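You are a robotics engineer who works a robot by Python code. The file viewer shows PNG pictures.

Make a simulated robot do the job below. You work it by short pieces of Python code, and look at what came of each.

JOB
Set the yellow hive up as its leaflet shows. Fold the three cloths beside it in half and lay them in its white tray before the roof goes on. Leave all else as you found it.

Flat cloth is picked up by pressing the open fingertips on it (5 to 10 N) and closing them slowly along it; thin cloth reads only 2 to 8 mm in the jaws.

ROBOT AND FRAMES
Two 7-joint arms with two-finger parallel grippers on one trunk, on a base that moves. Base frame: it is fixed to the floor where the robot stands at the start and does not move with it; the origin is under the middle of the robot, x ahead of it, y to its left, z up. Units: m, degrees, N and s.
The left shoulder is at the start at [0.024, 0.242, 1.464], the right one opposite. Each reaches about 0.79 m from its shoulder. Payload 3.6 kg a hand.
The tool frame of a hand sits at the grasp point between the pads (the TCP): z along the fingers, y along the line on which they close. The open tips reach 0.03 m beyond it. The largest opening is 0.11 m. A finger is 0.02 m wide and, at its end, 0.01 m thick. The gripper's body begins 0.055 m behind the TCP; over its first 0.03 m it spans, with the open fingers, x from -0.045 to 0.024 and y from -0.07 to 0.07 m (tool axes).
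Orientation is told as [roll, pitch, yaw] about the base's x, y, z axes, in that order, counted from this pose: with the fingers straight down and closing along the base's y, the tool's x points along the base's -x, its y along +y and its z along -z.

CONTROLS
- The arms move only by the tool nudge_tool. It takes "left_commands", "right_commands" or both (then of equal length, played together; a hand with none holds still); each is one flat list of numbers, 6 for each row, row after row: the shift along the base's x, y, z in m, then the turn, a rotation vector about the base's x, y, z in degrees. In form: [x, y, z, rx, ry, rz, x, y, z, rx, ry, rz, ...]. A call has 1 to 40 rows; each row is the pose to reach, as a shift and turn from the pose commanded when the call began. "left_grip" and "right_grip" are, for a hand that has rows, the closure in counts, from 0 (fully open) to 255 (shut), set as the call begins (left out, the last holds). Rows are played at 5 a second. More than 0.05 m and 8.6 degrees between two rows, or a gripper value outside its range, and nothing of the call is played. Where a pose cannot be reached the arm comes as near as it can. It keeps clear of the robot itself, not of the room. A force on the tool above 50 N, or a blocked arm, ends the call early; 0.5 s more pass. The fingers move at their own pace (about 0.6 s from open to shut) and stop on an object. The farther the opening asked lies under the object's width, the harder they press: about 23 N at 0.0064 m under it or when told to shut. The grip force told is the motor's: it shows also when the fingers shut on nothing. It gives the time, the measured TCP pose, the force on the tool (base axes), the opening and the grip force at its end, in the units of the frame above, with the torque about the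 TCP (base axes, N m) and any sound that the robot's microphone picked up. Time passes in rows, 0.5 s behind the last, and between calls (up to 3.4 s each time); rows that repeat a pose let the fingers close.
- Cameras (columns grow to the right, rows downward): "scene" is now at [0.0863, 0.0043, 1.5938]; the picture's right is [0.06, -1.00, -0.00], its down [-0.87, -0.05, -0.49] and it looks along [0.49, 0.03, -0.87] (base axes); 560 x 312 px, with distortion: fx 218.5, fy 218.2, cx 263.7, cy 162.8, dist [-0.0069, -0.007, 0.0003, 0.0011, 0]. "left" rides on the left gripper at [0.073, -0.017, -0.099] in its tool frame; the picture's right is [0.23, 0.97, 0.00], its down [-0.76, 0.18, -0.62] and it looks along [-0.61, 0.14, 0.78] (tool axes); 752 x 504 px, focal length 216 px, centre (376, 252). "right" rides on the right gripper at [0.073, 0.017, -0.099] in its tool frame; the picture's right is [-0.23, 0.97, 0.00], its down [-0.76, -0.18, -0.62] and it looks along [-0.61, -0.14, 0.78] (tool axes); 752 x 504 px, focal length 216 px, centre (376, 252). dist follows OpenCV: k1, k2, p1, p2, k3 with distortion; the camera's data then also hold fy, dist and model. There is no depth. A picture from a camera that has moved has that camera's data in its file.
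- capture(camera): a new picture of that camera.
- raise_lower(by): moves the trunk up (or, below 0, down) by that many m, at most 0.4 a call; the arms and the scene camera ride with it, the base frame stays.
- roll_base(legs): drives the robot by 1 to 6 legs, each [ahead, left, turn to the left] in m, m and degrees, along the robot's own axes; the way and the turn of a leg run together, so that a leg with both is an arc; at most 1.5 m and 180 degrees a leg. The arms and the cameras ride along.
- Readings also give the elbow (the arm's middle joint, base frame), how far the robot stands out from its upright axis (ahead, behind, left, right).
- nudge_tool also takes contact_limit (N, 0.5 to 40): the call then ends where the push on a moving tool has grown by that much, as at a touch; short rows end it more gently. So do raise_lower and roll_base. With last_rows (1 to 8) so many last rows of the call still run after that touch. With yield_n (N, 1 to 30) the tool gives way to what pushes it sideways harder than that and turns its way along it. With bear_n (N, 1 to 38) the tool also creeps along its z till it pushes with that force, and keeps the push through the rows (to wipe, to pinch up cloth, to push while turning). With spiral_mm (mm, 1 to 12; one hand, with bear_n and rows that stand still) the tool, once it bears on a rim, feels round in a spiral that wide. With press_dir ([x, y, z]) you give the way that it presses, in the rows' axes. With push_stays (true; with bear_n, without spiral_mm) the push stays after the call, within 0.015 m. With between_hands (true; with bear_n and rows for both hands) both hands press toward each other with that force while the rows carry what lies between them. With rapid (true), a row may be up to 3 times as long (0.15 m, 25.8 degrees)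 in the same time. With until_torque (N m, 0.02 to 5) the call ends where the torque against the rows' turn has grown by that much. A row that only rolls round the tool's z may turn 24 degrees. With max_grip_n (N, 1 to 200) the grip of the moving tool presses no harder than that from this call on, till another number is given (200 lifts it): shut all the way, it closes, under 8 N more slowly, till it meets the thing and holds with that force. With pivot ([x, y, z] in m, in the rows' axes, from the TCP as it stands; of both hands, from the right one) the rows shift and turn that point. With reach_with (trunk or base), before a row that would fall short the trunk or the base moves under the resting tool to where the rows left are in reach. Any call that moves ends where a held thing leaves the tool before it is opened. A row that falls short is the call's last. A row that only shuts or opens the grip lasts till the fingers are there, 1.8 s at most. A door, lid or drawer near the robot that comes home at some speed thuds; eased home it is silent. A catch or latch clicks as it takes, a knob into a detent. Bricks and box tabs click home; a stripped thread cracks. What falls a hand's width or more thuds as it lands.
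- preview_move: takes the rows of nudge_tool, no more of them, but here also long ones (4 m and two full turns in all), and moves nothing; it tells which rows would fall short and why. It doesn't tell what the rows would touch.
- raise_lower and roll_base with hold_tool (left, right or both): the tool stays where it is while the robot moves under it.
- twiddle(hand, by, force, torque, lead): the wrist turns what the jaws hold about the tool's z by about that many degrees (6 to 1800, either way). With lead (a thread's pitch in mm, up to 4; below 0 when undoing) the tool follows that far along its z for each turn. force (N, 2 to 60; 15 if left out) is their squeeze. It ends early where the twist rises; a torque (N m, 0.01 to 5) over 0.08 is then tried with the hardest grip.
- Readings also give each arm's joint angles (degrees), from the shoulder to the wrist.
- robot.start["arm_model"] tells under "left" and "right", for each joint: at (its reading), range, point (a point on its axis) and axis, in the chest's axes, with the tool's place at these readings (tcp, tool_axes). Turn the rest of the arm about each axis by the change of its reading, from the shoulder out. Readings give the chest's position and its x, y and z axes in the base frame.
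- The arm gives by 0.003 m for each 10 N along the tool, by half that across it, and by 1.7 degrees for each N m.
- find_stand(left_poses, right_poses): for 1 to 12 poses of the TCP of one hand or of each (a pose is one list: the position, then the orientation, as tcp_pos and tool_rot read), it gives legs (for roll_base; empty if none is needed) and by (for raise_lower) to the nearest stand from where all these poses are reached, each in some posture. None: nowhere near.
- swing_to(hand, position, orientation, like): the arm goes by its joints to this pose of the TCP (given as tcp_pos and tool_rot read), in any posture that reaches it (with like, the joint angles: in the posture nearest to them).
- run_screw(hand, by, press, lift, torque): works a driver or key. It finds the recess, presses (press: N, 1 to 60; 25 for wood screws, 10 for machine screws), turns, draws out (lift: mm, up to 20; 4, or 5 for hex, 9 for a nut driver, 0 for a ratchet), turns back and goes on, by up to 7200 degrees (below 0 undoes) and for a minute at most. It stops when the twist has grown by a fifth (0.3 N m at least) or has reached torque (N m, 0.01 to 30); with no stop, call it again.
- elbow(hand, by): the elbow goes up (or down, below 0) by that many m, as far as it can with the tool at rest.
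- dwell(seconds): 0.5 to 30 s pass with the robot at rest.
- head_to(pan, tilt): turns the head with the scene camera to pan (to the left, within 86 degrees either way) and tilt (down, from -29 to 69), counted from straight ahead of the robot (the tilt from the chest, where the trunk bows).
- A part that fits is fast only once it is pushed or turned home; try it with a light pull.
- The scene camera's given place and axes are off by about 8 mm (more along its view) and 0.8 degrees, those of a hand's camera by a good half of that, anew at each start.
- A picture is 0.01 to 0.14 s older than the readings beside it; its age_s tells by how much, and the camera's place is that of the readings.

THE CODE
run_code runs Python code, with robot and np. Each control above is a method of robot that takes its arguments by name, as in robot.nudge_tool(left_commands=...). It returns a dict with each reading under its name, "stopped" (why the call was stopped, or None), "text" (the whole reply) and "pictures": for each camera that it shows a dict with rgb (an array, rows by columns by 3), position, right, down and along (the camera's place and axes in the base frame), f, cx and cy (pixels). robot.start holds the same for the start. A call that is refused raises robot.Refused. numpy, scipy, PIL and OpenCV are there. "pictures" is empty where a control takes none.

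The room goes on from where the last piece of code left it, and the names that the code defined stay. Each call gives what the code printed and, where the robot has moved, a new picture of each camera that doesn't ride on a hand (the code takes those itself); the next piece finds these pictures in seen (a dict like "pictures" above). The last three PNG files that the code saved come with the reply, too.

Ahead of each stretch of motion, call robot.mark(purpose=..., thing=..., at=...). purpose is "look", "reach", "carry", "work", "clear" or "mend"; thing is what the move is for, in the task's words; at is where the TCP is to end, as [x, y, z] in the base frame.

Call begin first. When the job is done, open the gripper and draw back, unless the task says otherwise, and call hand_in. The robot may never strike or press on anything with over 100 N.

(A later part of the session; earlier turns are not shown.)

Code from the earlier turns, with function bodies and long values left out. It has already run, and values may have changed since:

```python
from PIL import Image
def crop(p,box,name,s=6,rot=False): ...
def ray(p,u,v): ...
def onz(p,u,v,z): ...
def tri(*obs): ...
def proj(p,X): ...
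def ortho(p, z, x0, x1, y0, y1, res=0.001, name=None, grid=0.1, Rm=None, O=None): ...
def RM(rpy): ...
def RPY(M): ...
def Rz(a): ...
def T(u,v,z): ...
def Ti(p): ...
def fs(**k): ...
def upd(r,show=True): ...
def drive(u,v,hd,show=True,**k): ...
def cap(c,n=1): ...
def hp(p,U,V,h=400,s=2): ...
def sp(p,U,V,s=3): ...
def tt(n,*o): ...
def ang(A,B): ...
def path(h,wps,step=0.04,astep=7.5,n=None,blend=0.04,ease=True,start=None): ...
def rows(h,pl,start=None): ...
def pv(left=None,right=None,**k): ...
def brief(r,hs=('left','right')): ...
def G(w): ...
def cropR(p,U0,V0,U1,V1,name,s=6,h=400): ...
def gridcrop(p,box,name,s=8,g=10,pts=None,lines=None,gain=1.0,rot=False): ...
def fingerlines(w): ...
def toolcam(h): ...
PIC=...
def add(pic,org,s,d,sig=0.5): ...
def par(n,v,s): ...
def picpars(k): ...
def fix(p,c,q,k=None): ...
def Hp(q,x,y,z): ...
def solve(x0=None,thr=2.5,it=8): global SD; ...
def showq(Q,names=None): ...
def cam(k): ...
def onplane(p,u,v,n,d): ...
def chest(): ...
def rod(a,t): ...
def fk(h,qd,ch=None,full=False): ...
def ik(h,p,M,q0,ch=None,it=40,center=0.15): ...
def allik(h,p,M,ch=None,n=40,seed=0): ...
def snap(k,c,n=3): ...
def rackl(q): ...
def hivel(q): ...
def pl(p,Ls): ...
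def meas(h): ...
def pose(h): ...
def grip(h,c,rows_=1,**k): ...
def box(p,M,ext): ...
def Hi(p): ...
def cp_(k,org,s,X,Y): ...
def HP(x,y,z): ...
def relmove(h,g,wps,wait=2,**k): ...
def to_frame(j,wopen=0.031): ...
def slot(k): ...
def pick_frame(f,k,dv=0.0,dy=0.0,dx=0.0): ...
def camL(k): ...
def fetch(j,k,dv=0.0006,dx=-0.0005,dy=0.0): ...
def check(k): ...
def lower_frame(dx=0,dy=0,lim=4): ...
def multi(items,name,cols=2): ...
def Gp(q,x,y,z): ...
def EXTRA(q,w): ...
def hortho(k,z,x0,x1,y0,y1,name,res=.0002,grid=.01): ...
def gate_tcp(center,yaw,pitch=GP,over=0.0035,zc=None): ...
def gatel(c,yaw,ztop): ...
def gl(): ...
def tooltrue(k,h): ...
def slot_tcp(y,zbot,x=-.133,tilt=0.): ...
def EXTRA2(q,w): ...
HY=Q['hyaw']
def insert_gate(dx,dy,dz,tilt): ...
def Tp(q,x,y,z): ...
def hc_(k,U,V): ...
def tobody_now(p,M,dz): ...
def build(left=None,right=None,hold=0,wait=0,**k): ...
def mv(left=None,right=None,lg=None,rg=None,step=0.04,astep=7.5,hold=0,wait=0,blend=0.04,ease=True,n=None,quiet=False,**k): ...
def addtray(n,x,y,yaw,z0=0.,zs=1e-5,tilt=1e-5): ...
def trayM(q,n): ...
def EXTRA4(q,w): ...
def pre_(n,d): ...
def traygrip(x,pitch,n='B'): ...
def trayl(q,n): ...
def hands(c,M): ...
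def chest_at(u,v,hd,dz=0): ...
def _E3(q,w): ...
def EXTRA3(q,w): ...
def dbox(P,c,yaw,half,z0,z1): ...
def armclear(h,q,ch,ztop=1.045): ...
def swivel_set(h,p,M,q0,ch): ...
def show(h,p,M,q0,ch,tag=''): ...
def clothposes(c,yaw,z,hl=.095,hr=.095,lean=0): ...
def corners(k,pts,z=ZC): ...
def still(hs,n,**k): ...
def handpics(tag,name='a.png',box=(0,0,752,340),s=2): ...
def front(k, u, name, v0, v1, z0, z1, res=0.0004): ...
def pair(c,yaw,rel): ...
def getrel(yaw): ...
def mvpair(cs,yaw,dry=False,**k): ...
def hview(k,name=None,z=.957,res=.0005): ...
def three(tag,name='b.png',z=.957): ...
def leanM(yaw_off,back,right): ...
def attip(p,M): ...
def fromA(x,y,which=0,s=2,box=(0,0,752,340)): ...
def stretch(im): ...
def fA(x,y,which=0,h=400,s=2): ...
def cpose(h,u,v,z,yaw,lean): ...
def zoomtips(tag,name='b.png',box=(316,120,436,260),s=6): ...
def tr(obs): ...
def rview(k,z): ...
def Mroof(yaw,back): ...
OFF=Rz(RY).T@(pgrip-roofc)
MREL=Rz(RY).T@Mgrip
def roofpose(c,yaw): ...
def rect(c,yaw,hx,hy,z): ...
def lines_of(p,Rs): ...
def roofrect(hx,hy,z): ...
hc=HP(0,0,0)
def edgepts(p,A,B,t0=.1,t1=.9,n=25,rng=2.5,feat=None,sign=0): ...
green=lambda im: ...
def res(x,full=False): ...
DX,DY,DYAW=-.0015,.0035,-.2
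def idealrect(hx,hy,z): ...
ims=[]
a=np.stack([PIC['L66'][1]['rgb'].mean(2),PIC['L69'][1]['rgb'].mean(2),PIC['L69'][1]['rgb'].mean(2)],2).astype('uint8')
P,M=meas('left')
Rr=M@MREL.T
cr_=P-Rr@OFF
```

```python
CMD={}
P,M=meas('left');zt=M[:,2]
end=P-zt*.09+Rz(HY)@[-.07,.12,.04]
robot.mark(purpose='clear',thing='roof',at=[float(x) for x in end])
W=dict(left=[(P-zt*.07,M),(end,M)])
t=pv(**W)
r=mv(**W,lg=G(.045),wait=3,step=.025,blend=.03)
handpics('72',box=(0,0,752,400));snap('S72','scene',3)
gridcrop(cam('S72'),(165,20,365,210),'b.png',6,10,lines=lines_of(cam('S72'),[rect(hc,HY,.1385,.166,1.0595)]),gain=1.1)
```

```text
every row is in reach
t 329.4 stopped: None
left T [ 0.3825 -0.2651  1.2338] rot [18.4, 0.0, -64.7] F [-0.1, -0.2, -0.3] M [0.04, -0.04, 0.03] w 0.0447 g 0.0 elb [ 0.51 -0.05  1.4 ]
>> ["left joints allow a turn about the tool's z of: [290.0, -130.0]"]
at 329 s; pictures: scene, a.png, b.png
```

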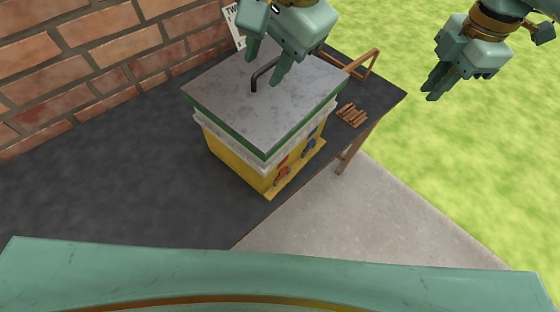

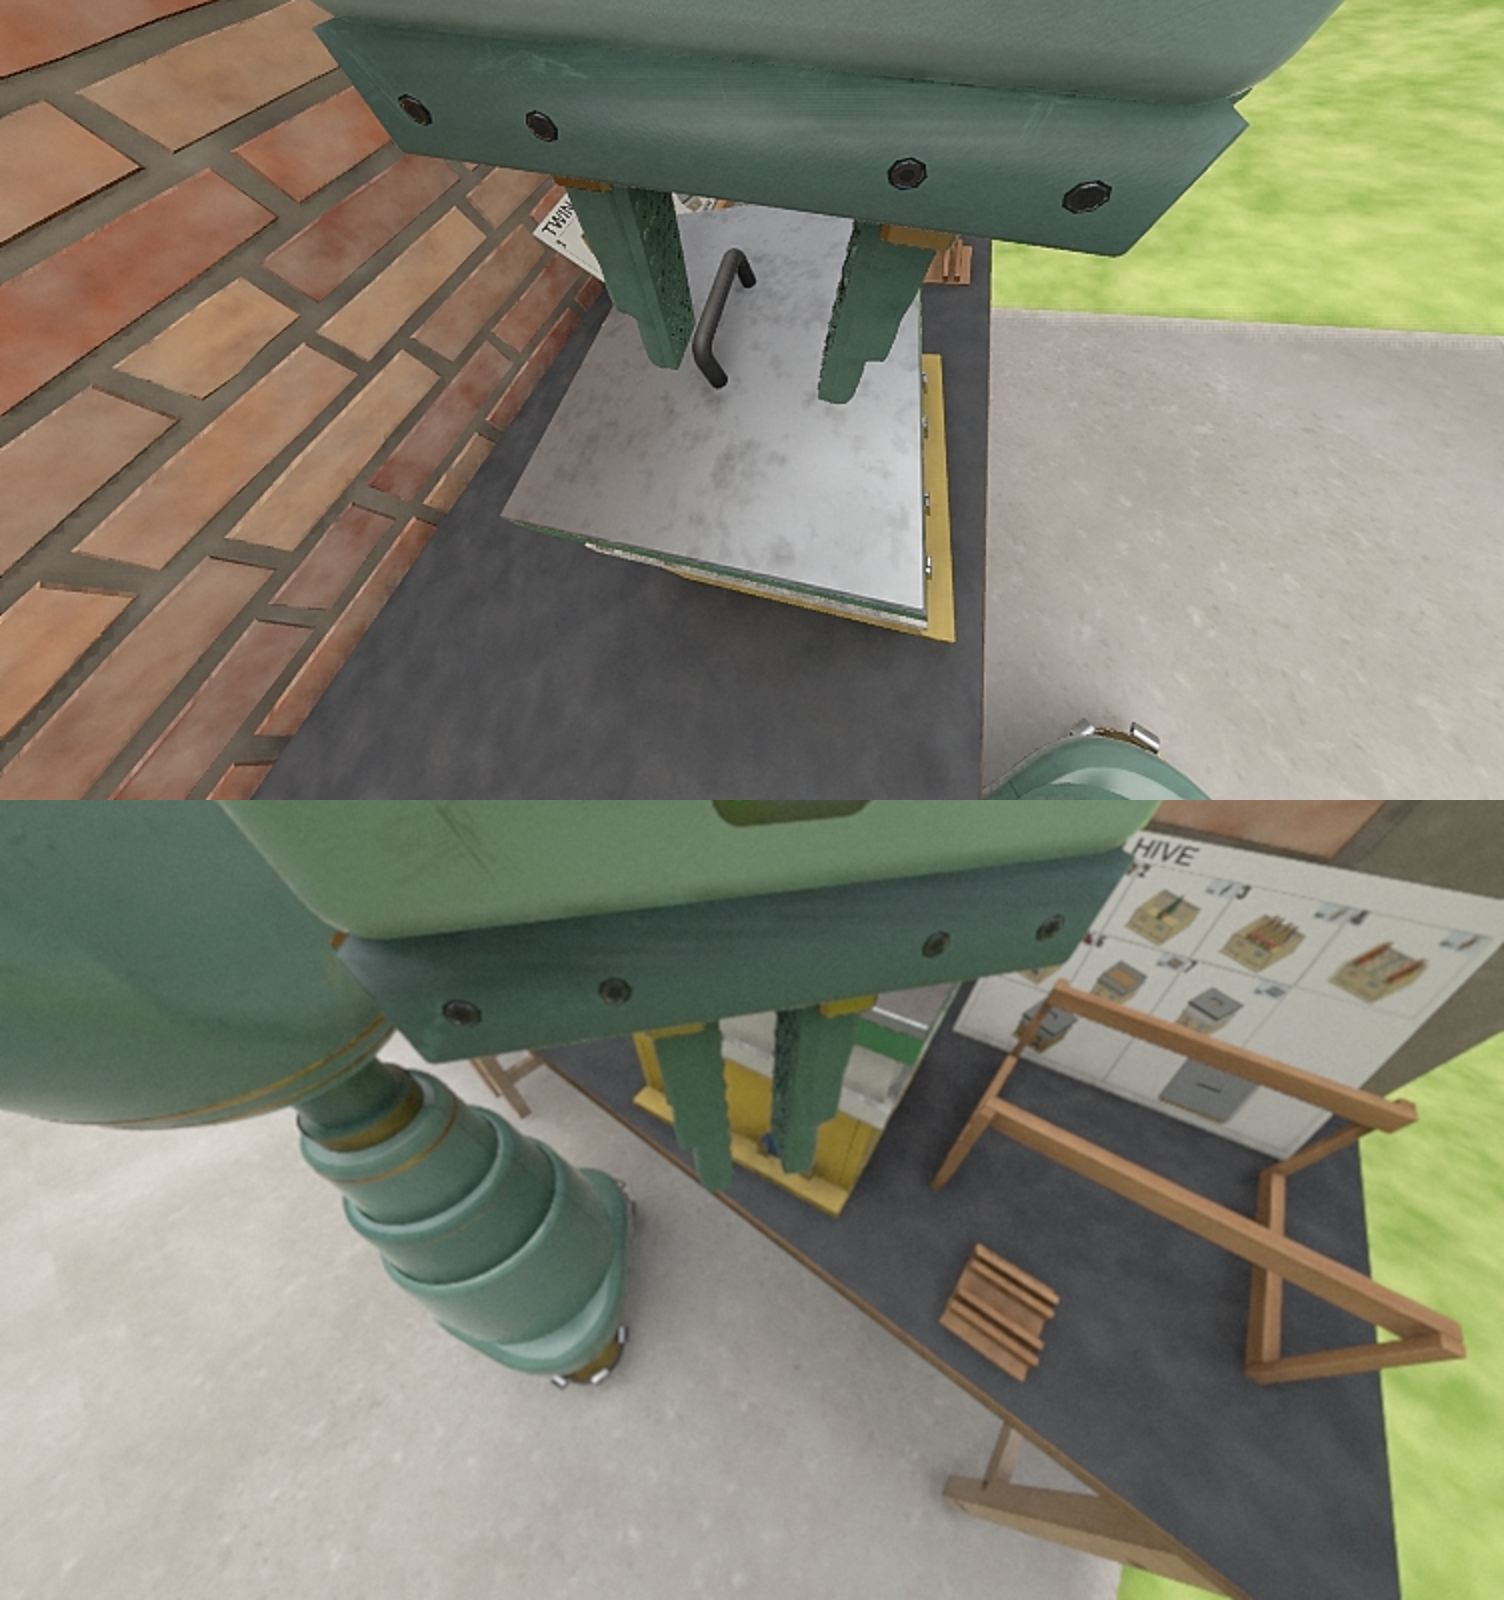

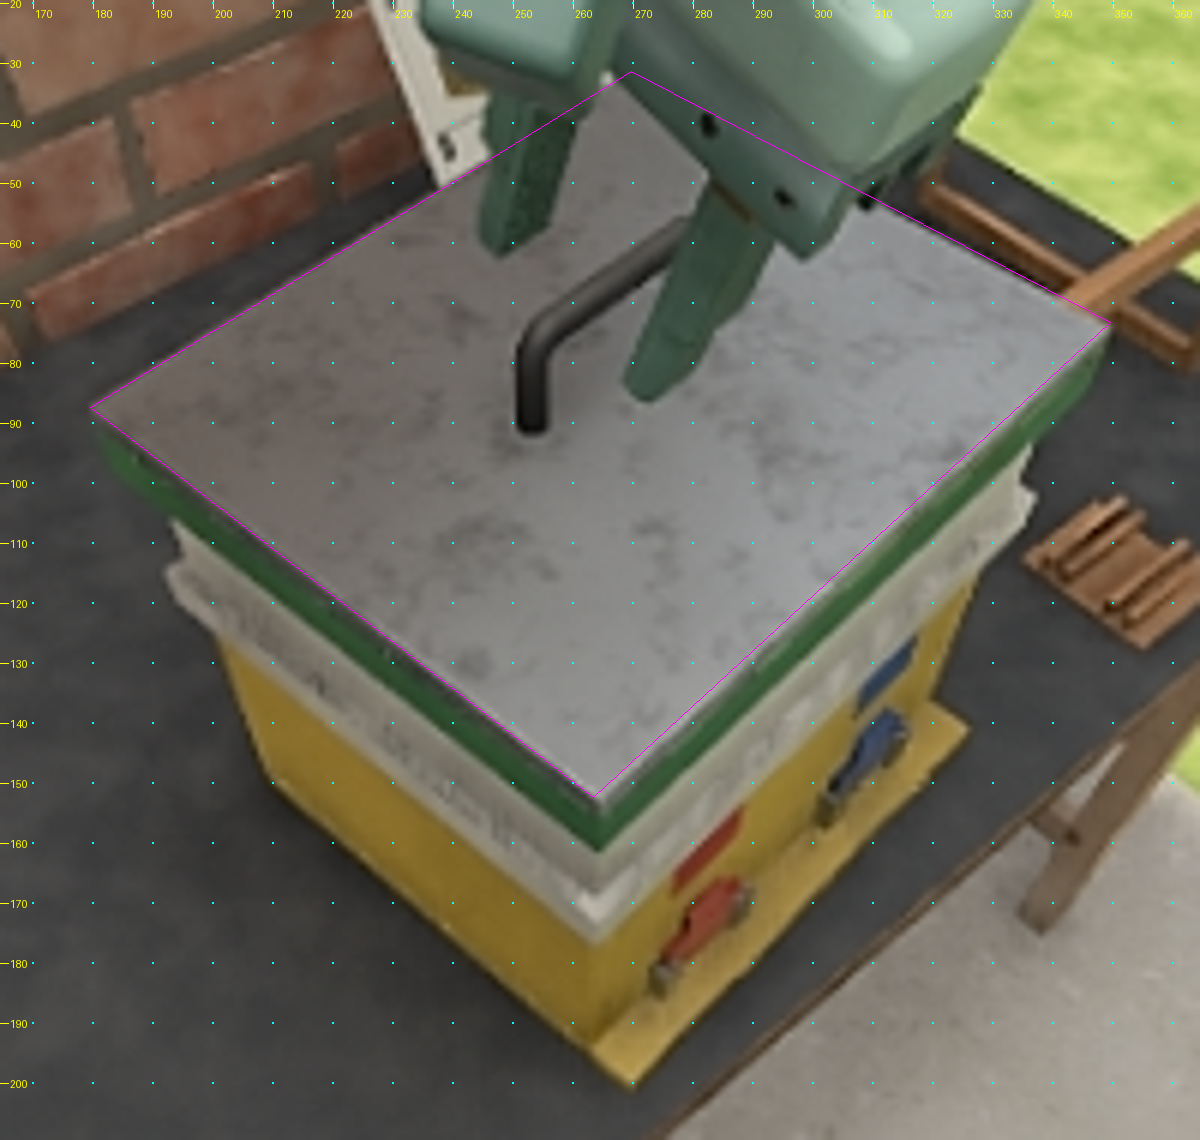

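```python
for nm,obs in dict(nearleft=[('S72',263.8,152.6),('L72',*fA(923,609))],farleft=[('S72',180,87.4),('L72',*fA(502,516))],nearright=[('S72',349.3,73.6),('R72',*fA(928,1027,1))]).items():
    X,e=tri(*[(cam(k),u,v) for k,u,v in obs]);print(nm,Hi(X),e)
def tview(k,z): return ortho(cam(k),z,.25,1.05,-1.05,-.15,.0015,None,0.1,Rz(19),np.zeros(3))
ims=[tview(k,.785) for k in('S1','S62','S72')]
a=Image.new('RGB',(sum(i.width for i in ims),ims[0].height))
for n_,i in enumerate(ims): a.paste(i,(n_*ims[0].width,0))
a.save('a.png')
Image.fromarray(PIC['R72'][1]['rgb']).rotate(180).crop((460,100,752,310)).resize((1460,1050),Image.BICUBIC).save('b.png')
```

```text
nearleft [-0.1401  0.167   1.0617] [0.0005, 0.0005]
farleft [0.1283 0.1692 1.0675] [0.0001, 0.0001]
nearright [-0.1393 -0.1627  1.0608] [0.0002, 0.0002]
at 329 s; pictures: a.png, b.png
```

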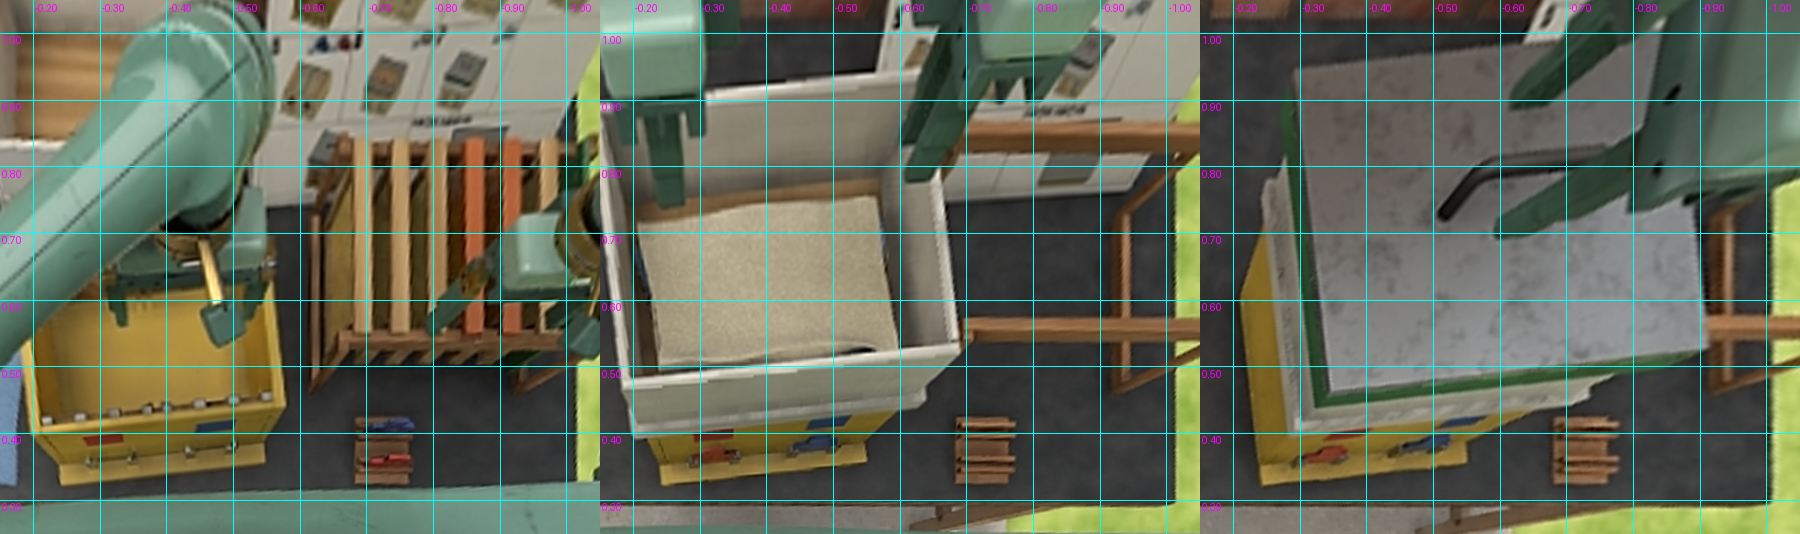

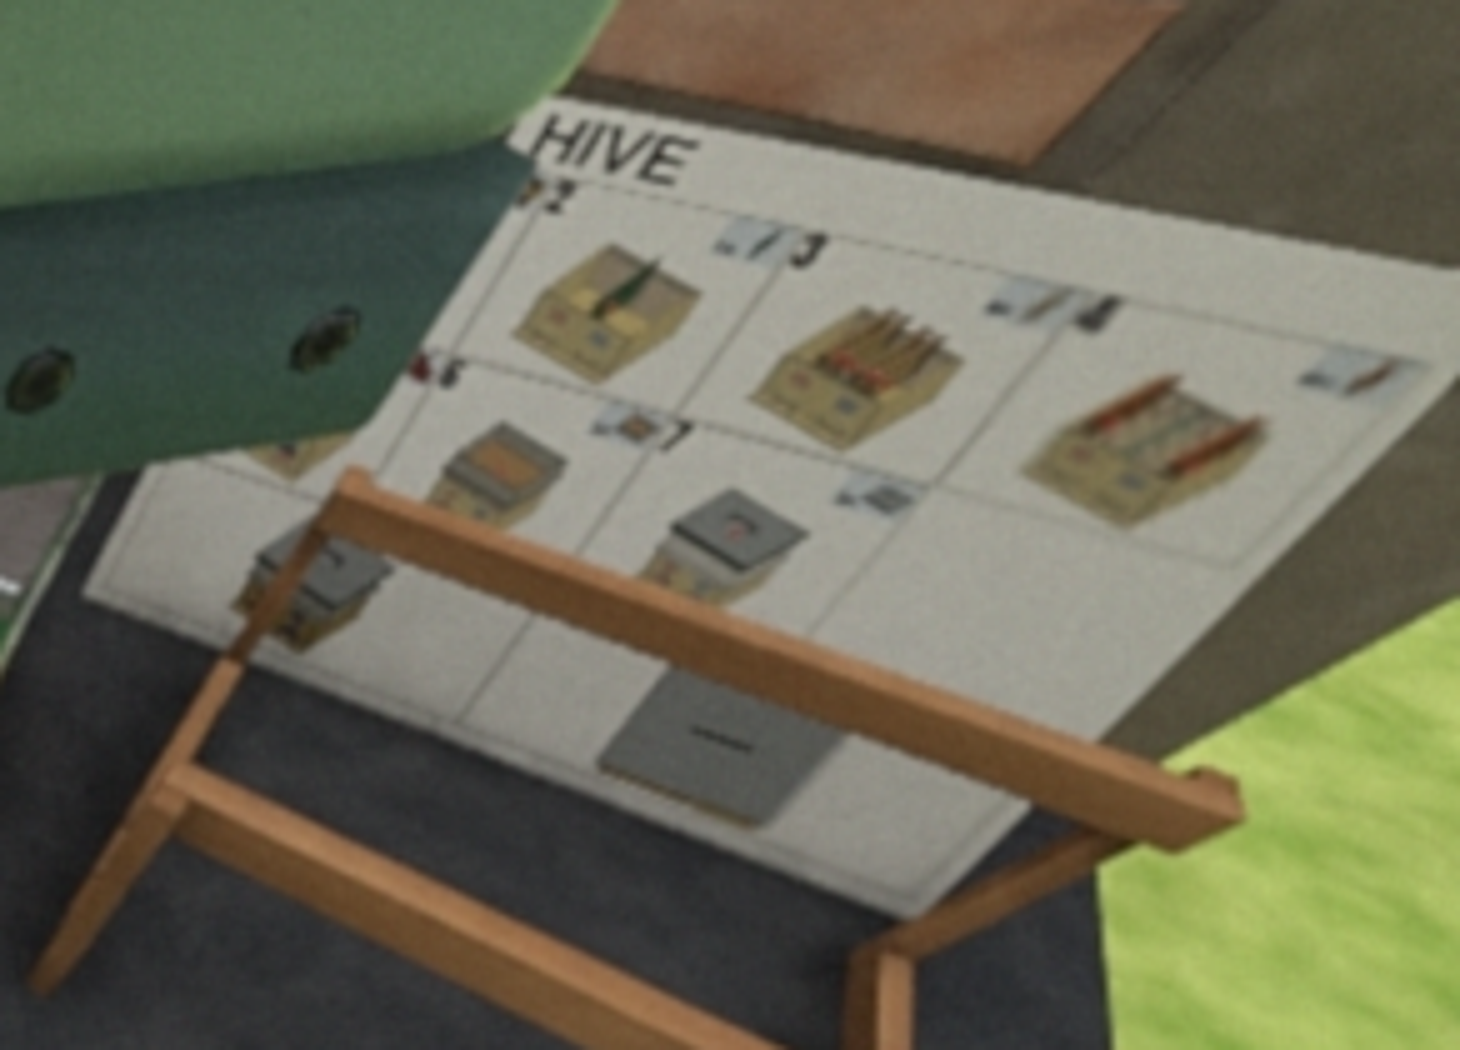

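```python
pL,ML_=pose('left');pR,MR_=pose('right')
W=dict(left=[(T(.42,-.10,1.24),ML_)],right=[(pR+Rz(19)@[-.04,0,.02],MR_)])
robot.mark(purpose='clear',thing='finished hive',at=[float(x) for x in T(.42,-.10,1.24)])
t=pv(**W)
if 'every row' in t['text']:
    r=mv(**W,lg=0,rg=0,step=.035)
snap('S73','scene',3)
Image.fromarray(PIC['S73'][1]['rgb']).crop((120,0,440,240)).resize((1280,960),Image.BICUBIC).save('a.png')
```

```text
every row is in reach
t 331.0 stopped: None
left T [ 0.4202 -0.0998  1.2389] rot [18.2, -0.5, -64.9] F [-0.3, -0.2, -0.5] M [0.04, -0.06, 0.02] w 0.11 g 0.1 elb [0.58 0.08 1.42]
right T [ 0.1596 -0.5493  1.1706] rot [0.0, -0.3, 71.0] F [0.2, -0.4, -0.3] M [0.05, 0.03, -0.02] w 0.1098 g 0.1 elb [-0.12 -0.5   1.31]
>> ["left joints allow a turn about the tool's z of: [290.0, -120.0]", "right joints allow a turn about the tool's z of: [200.0, -180.0]"]
at 331 s; pictures: scene, a.png
```

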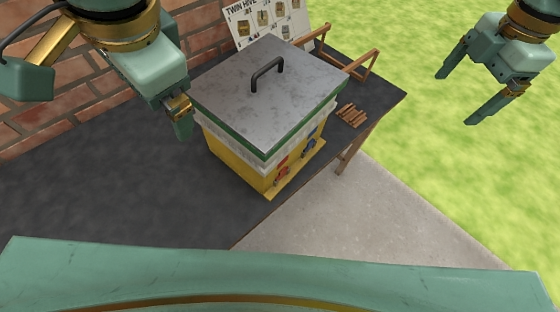

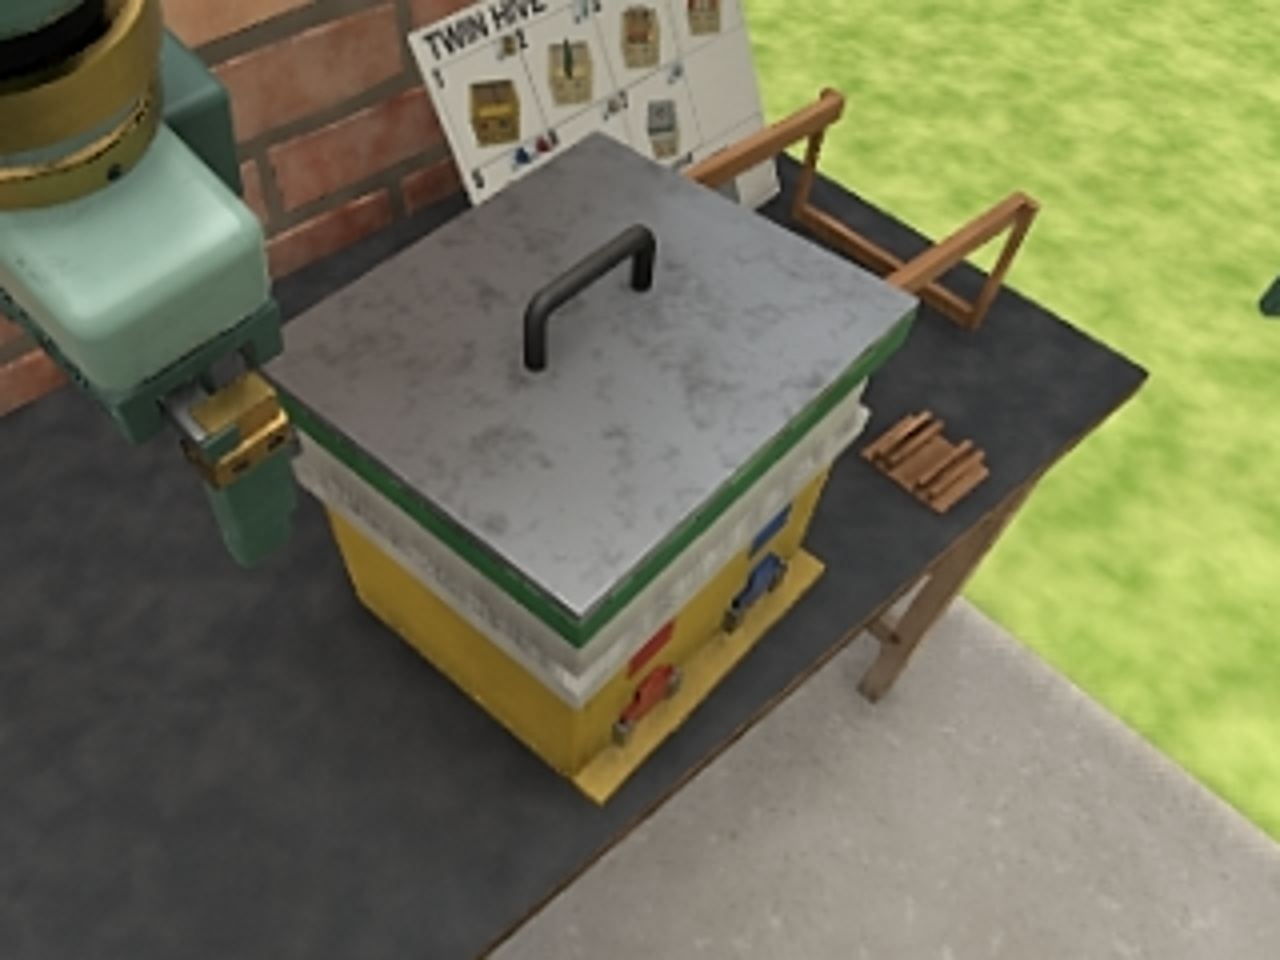

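Request:
hand_in()

```text
Handed in.
```

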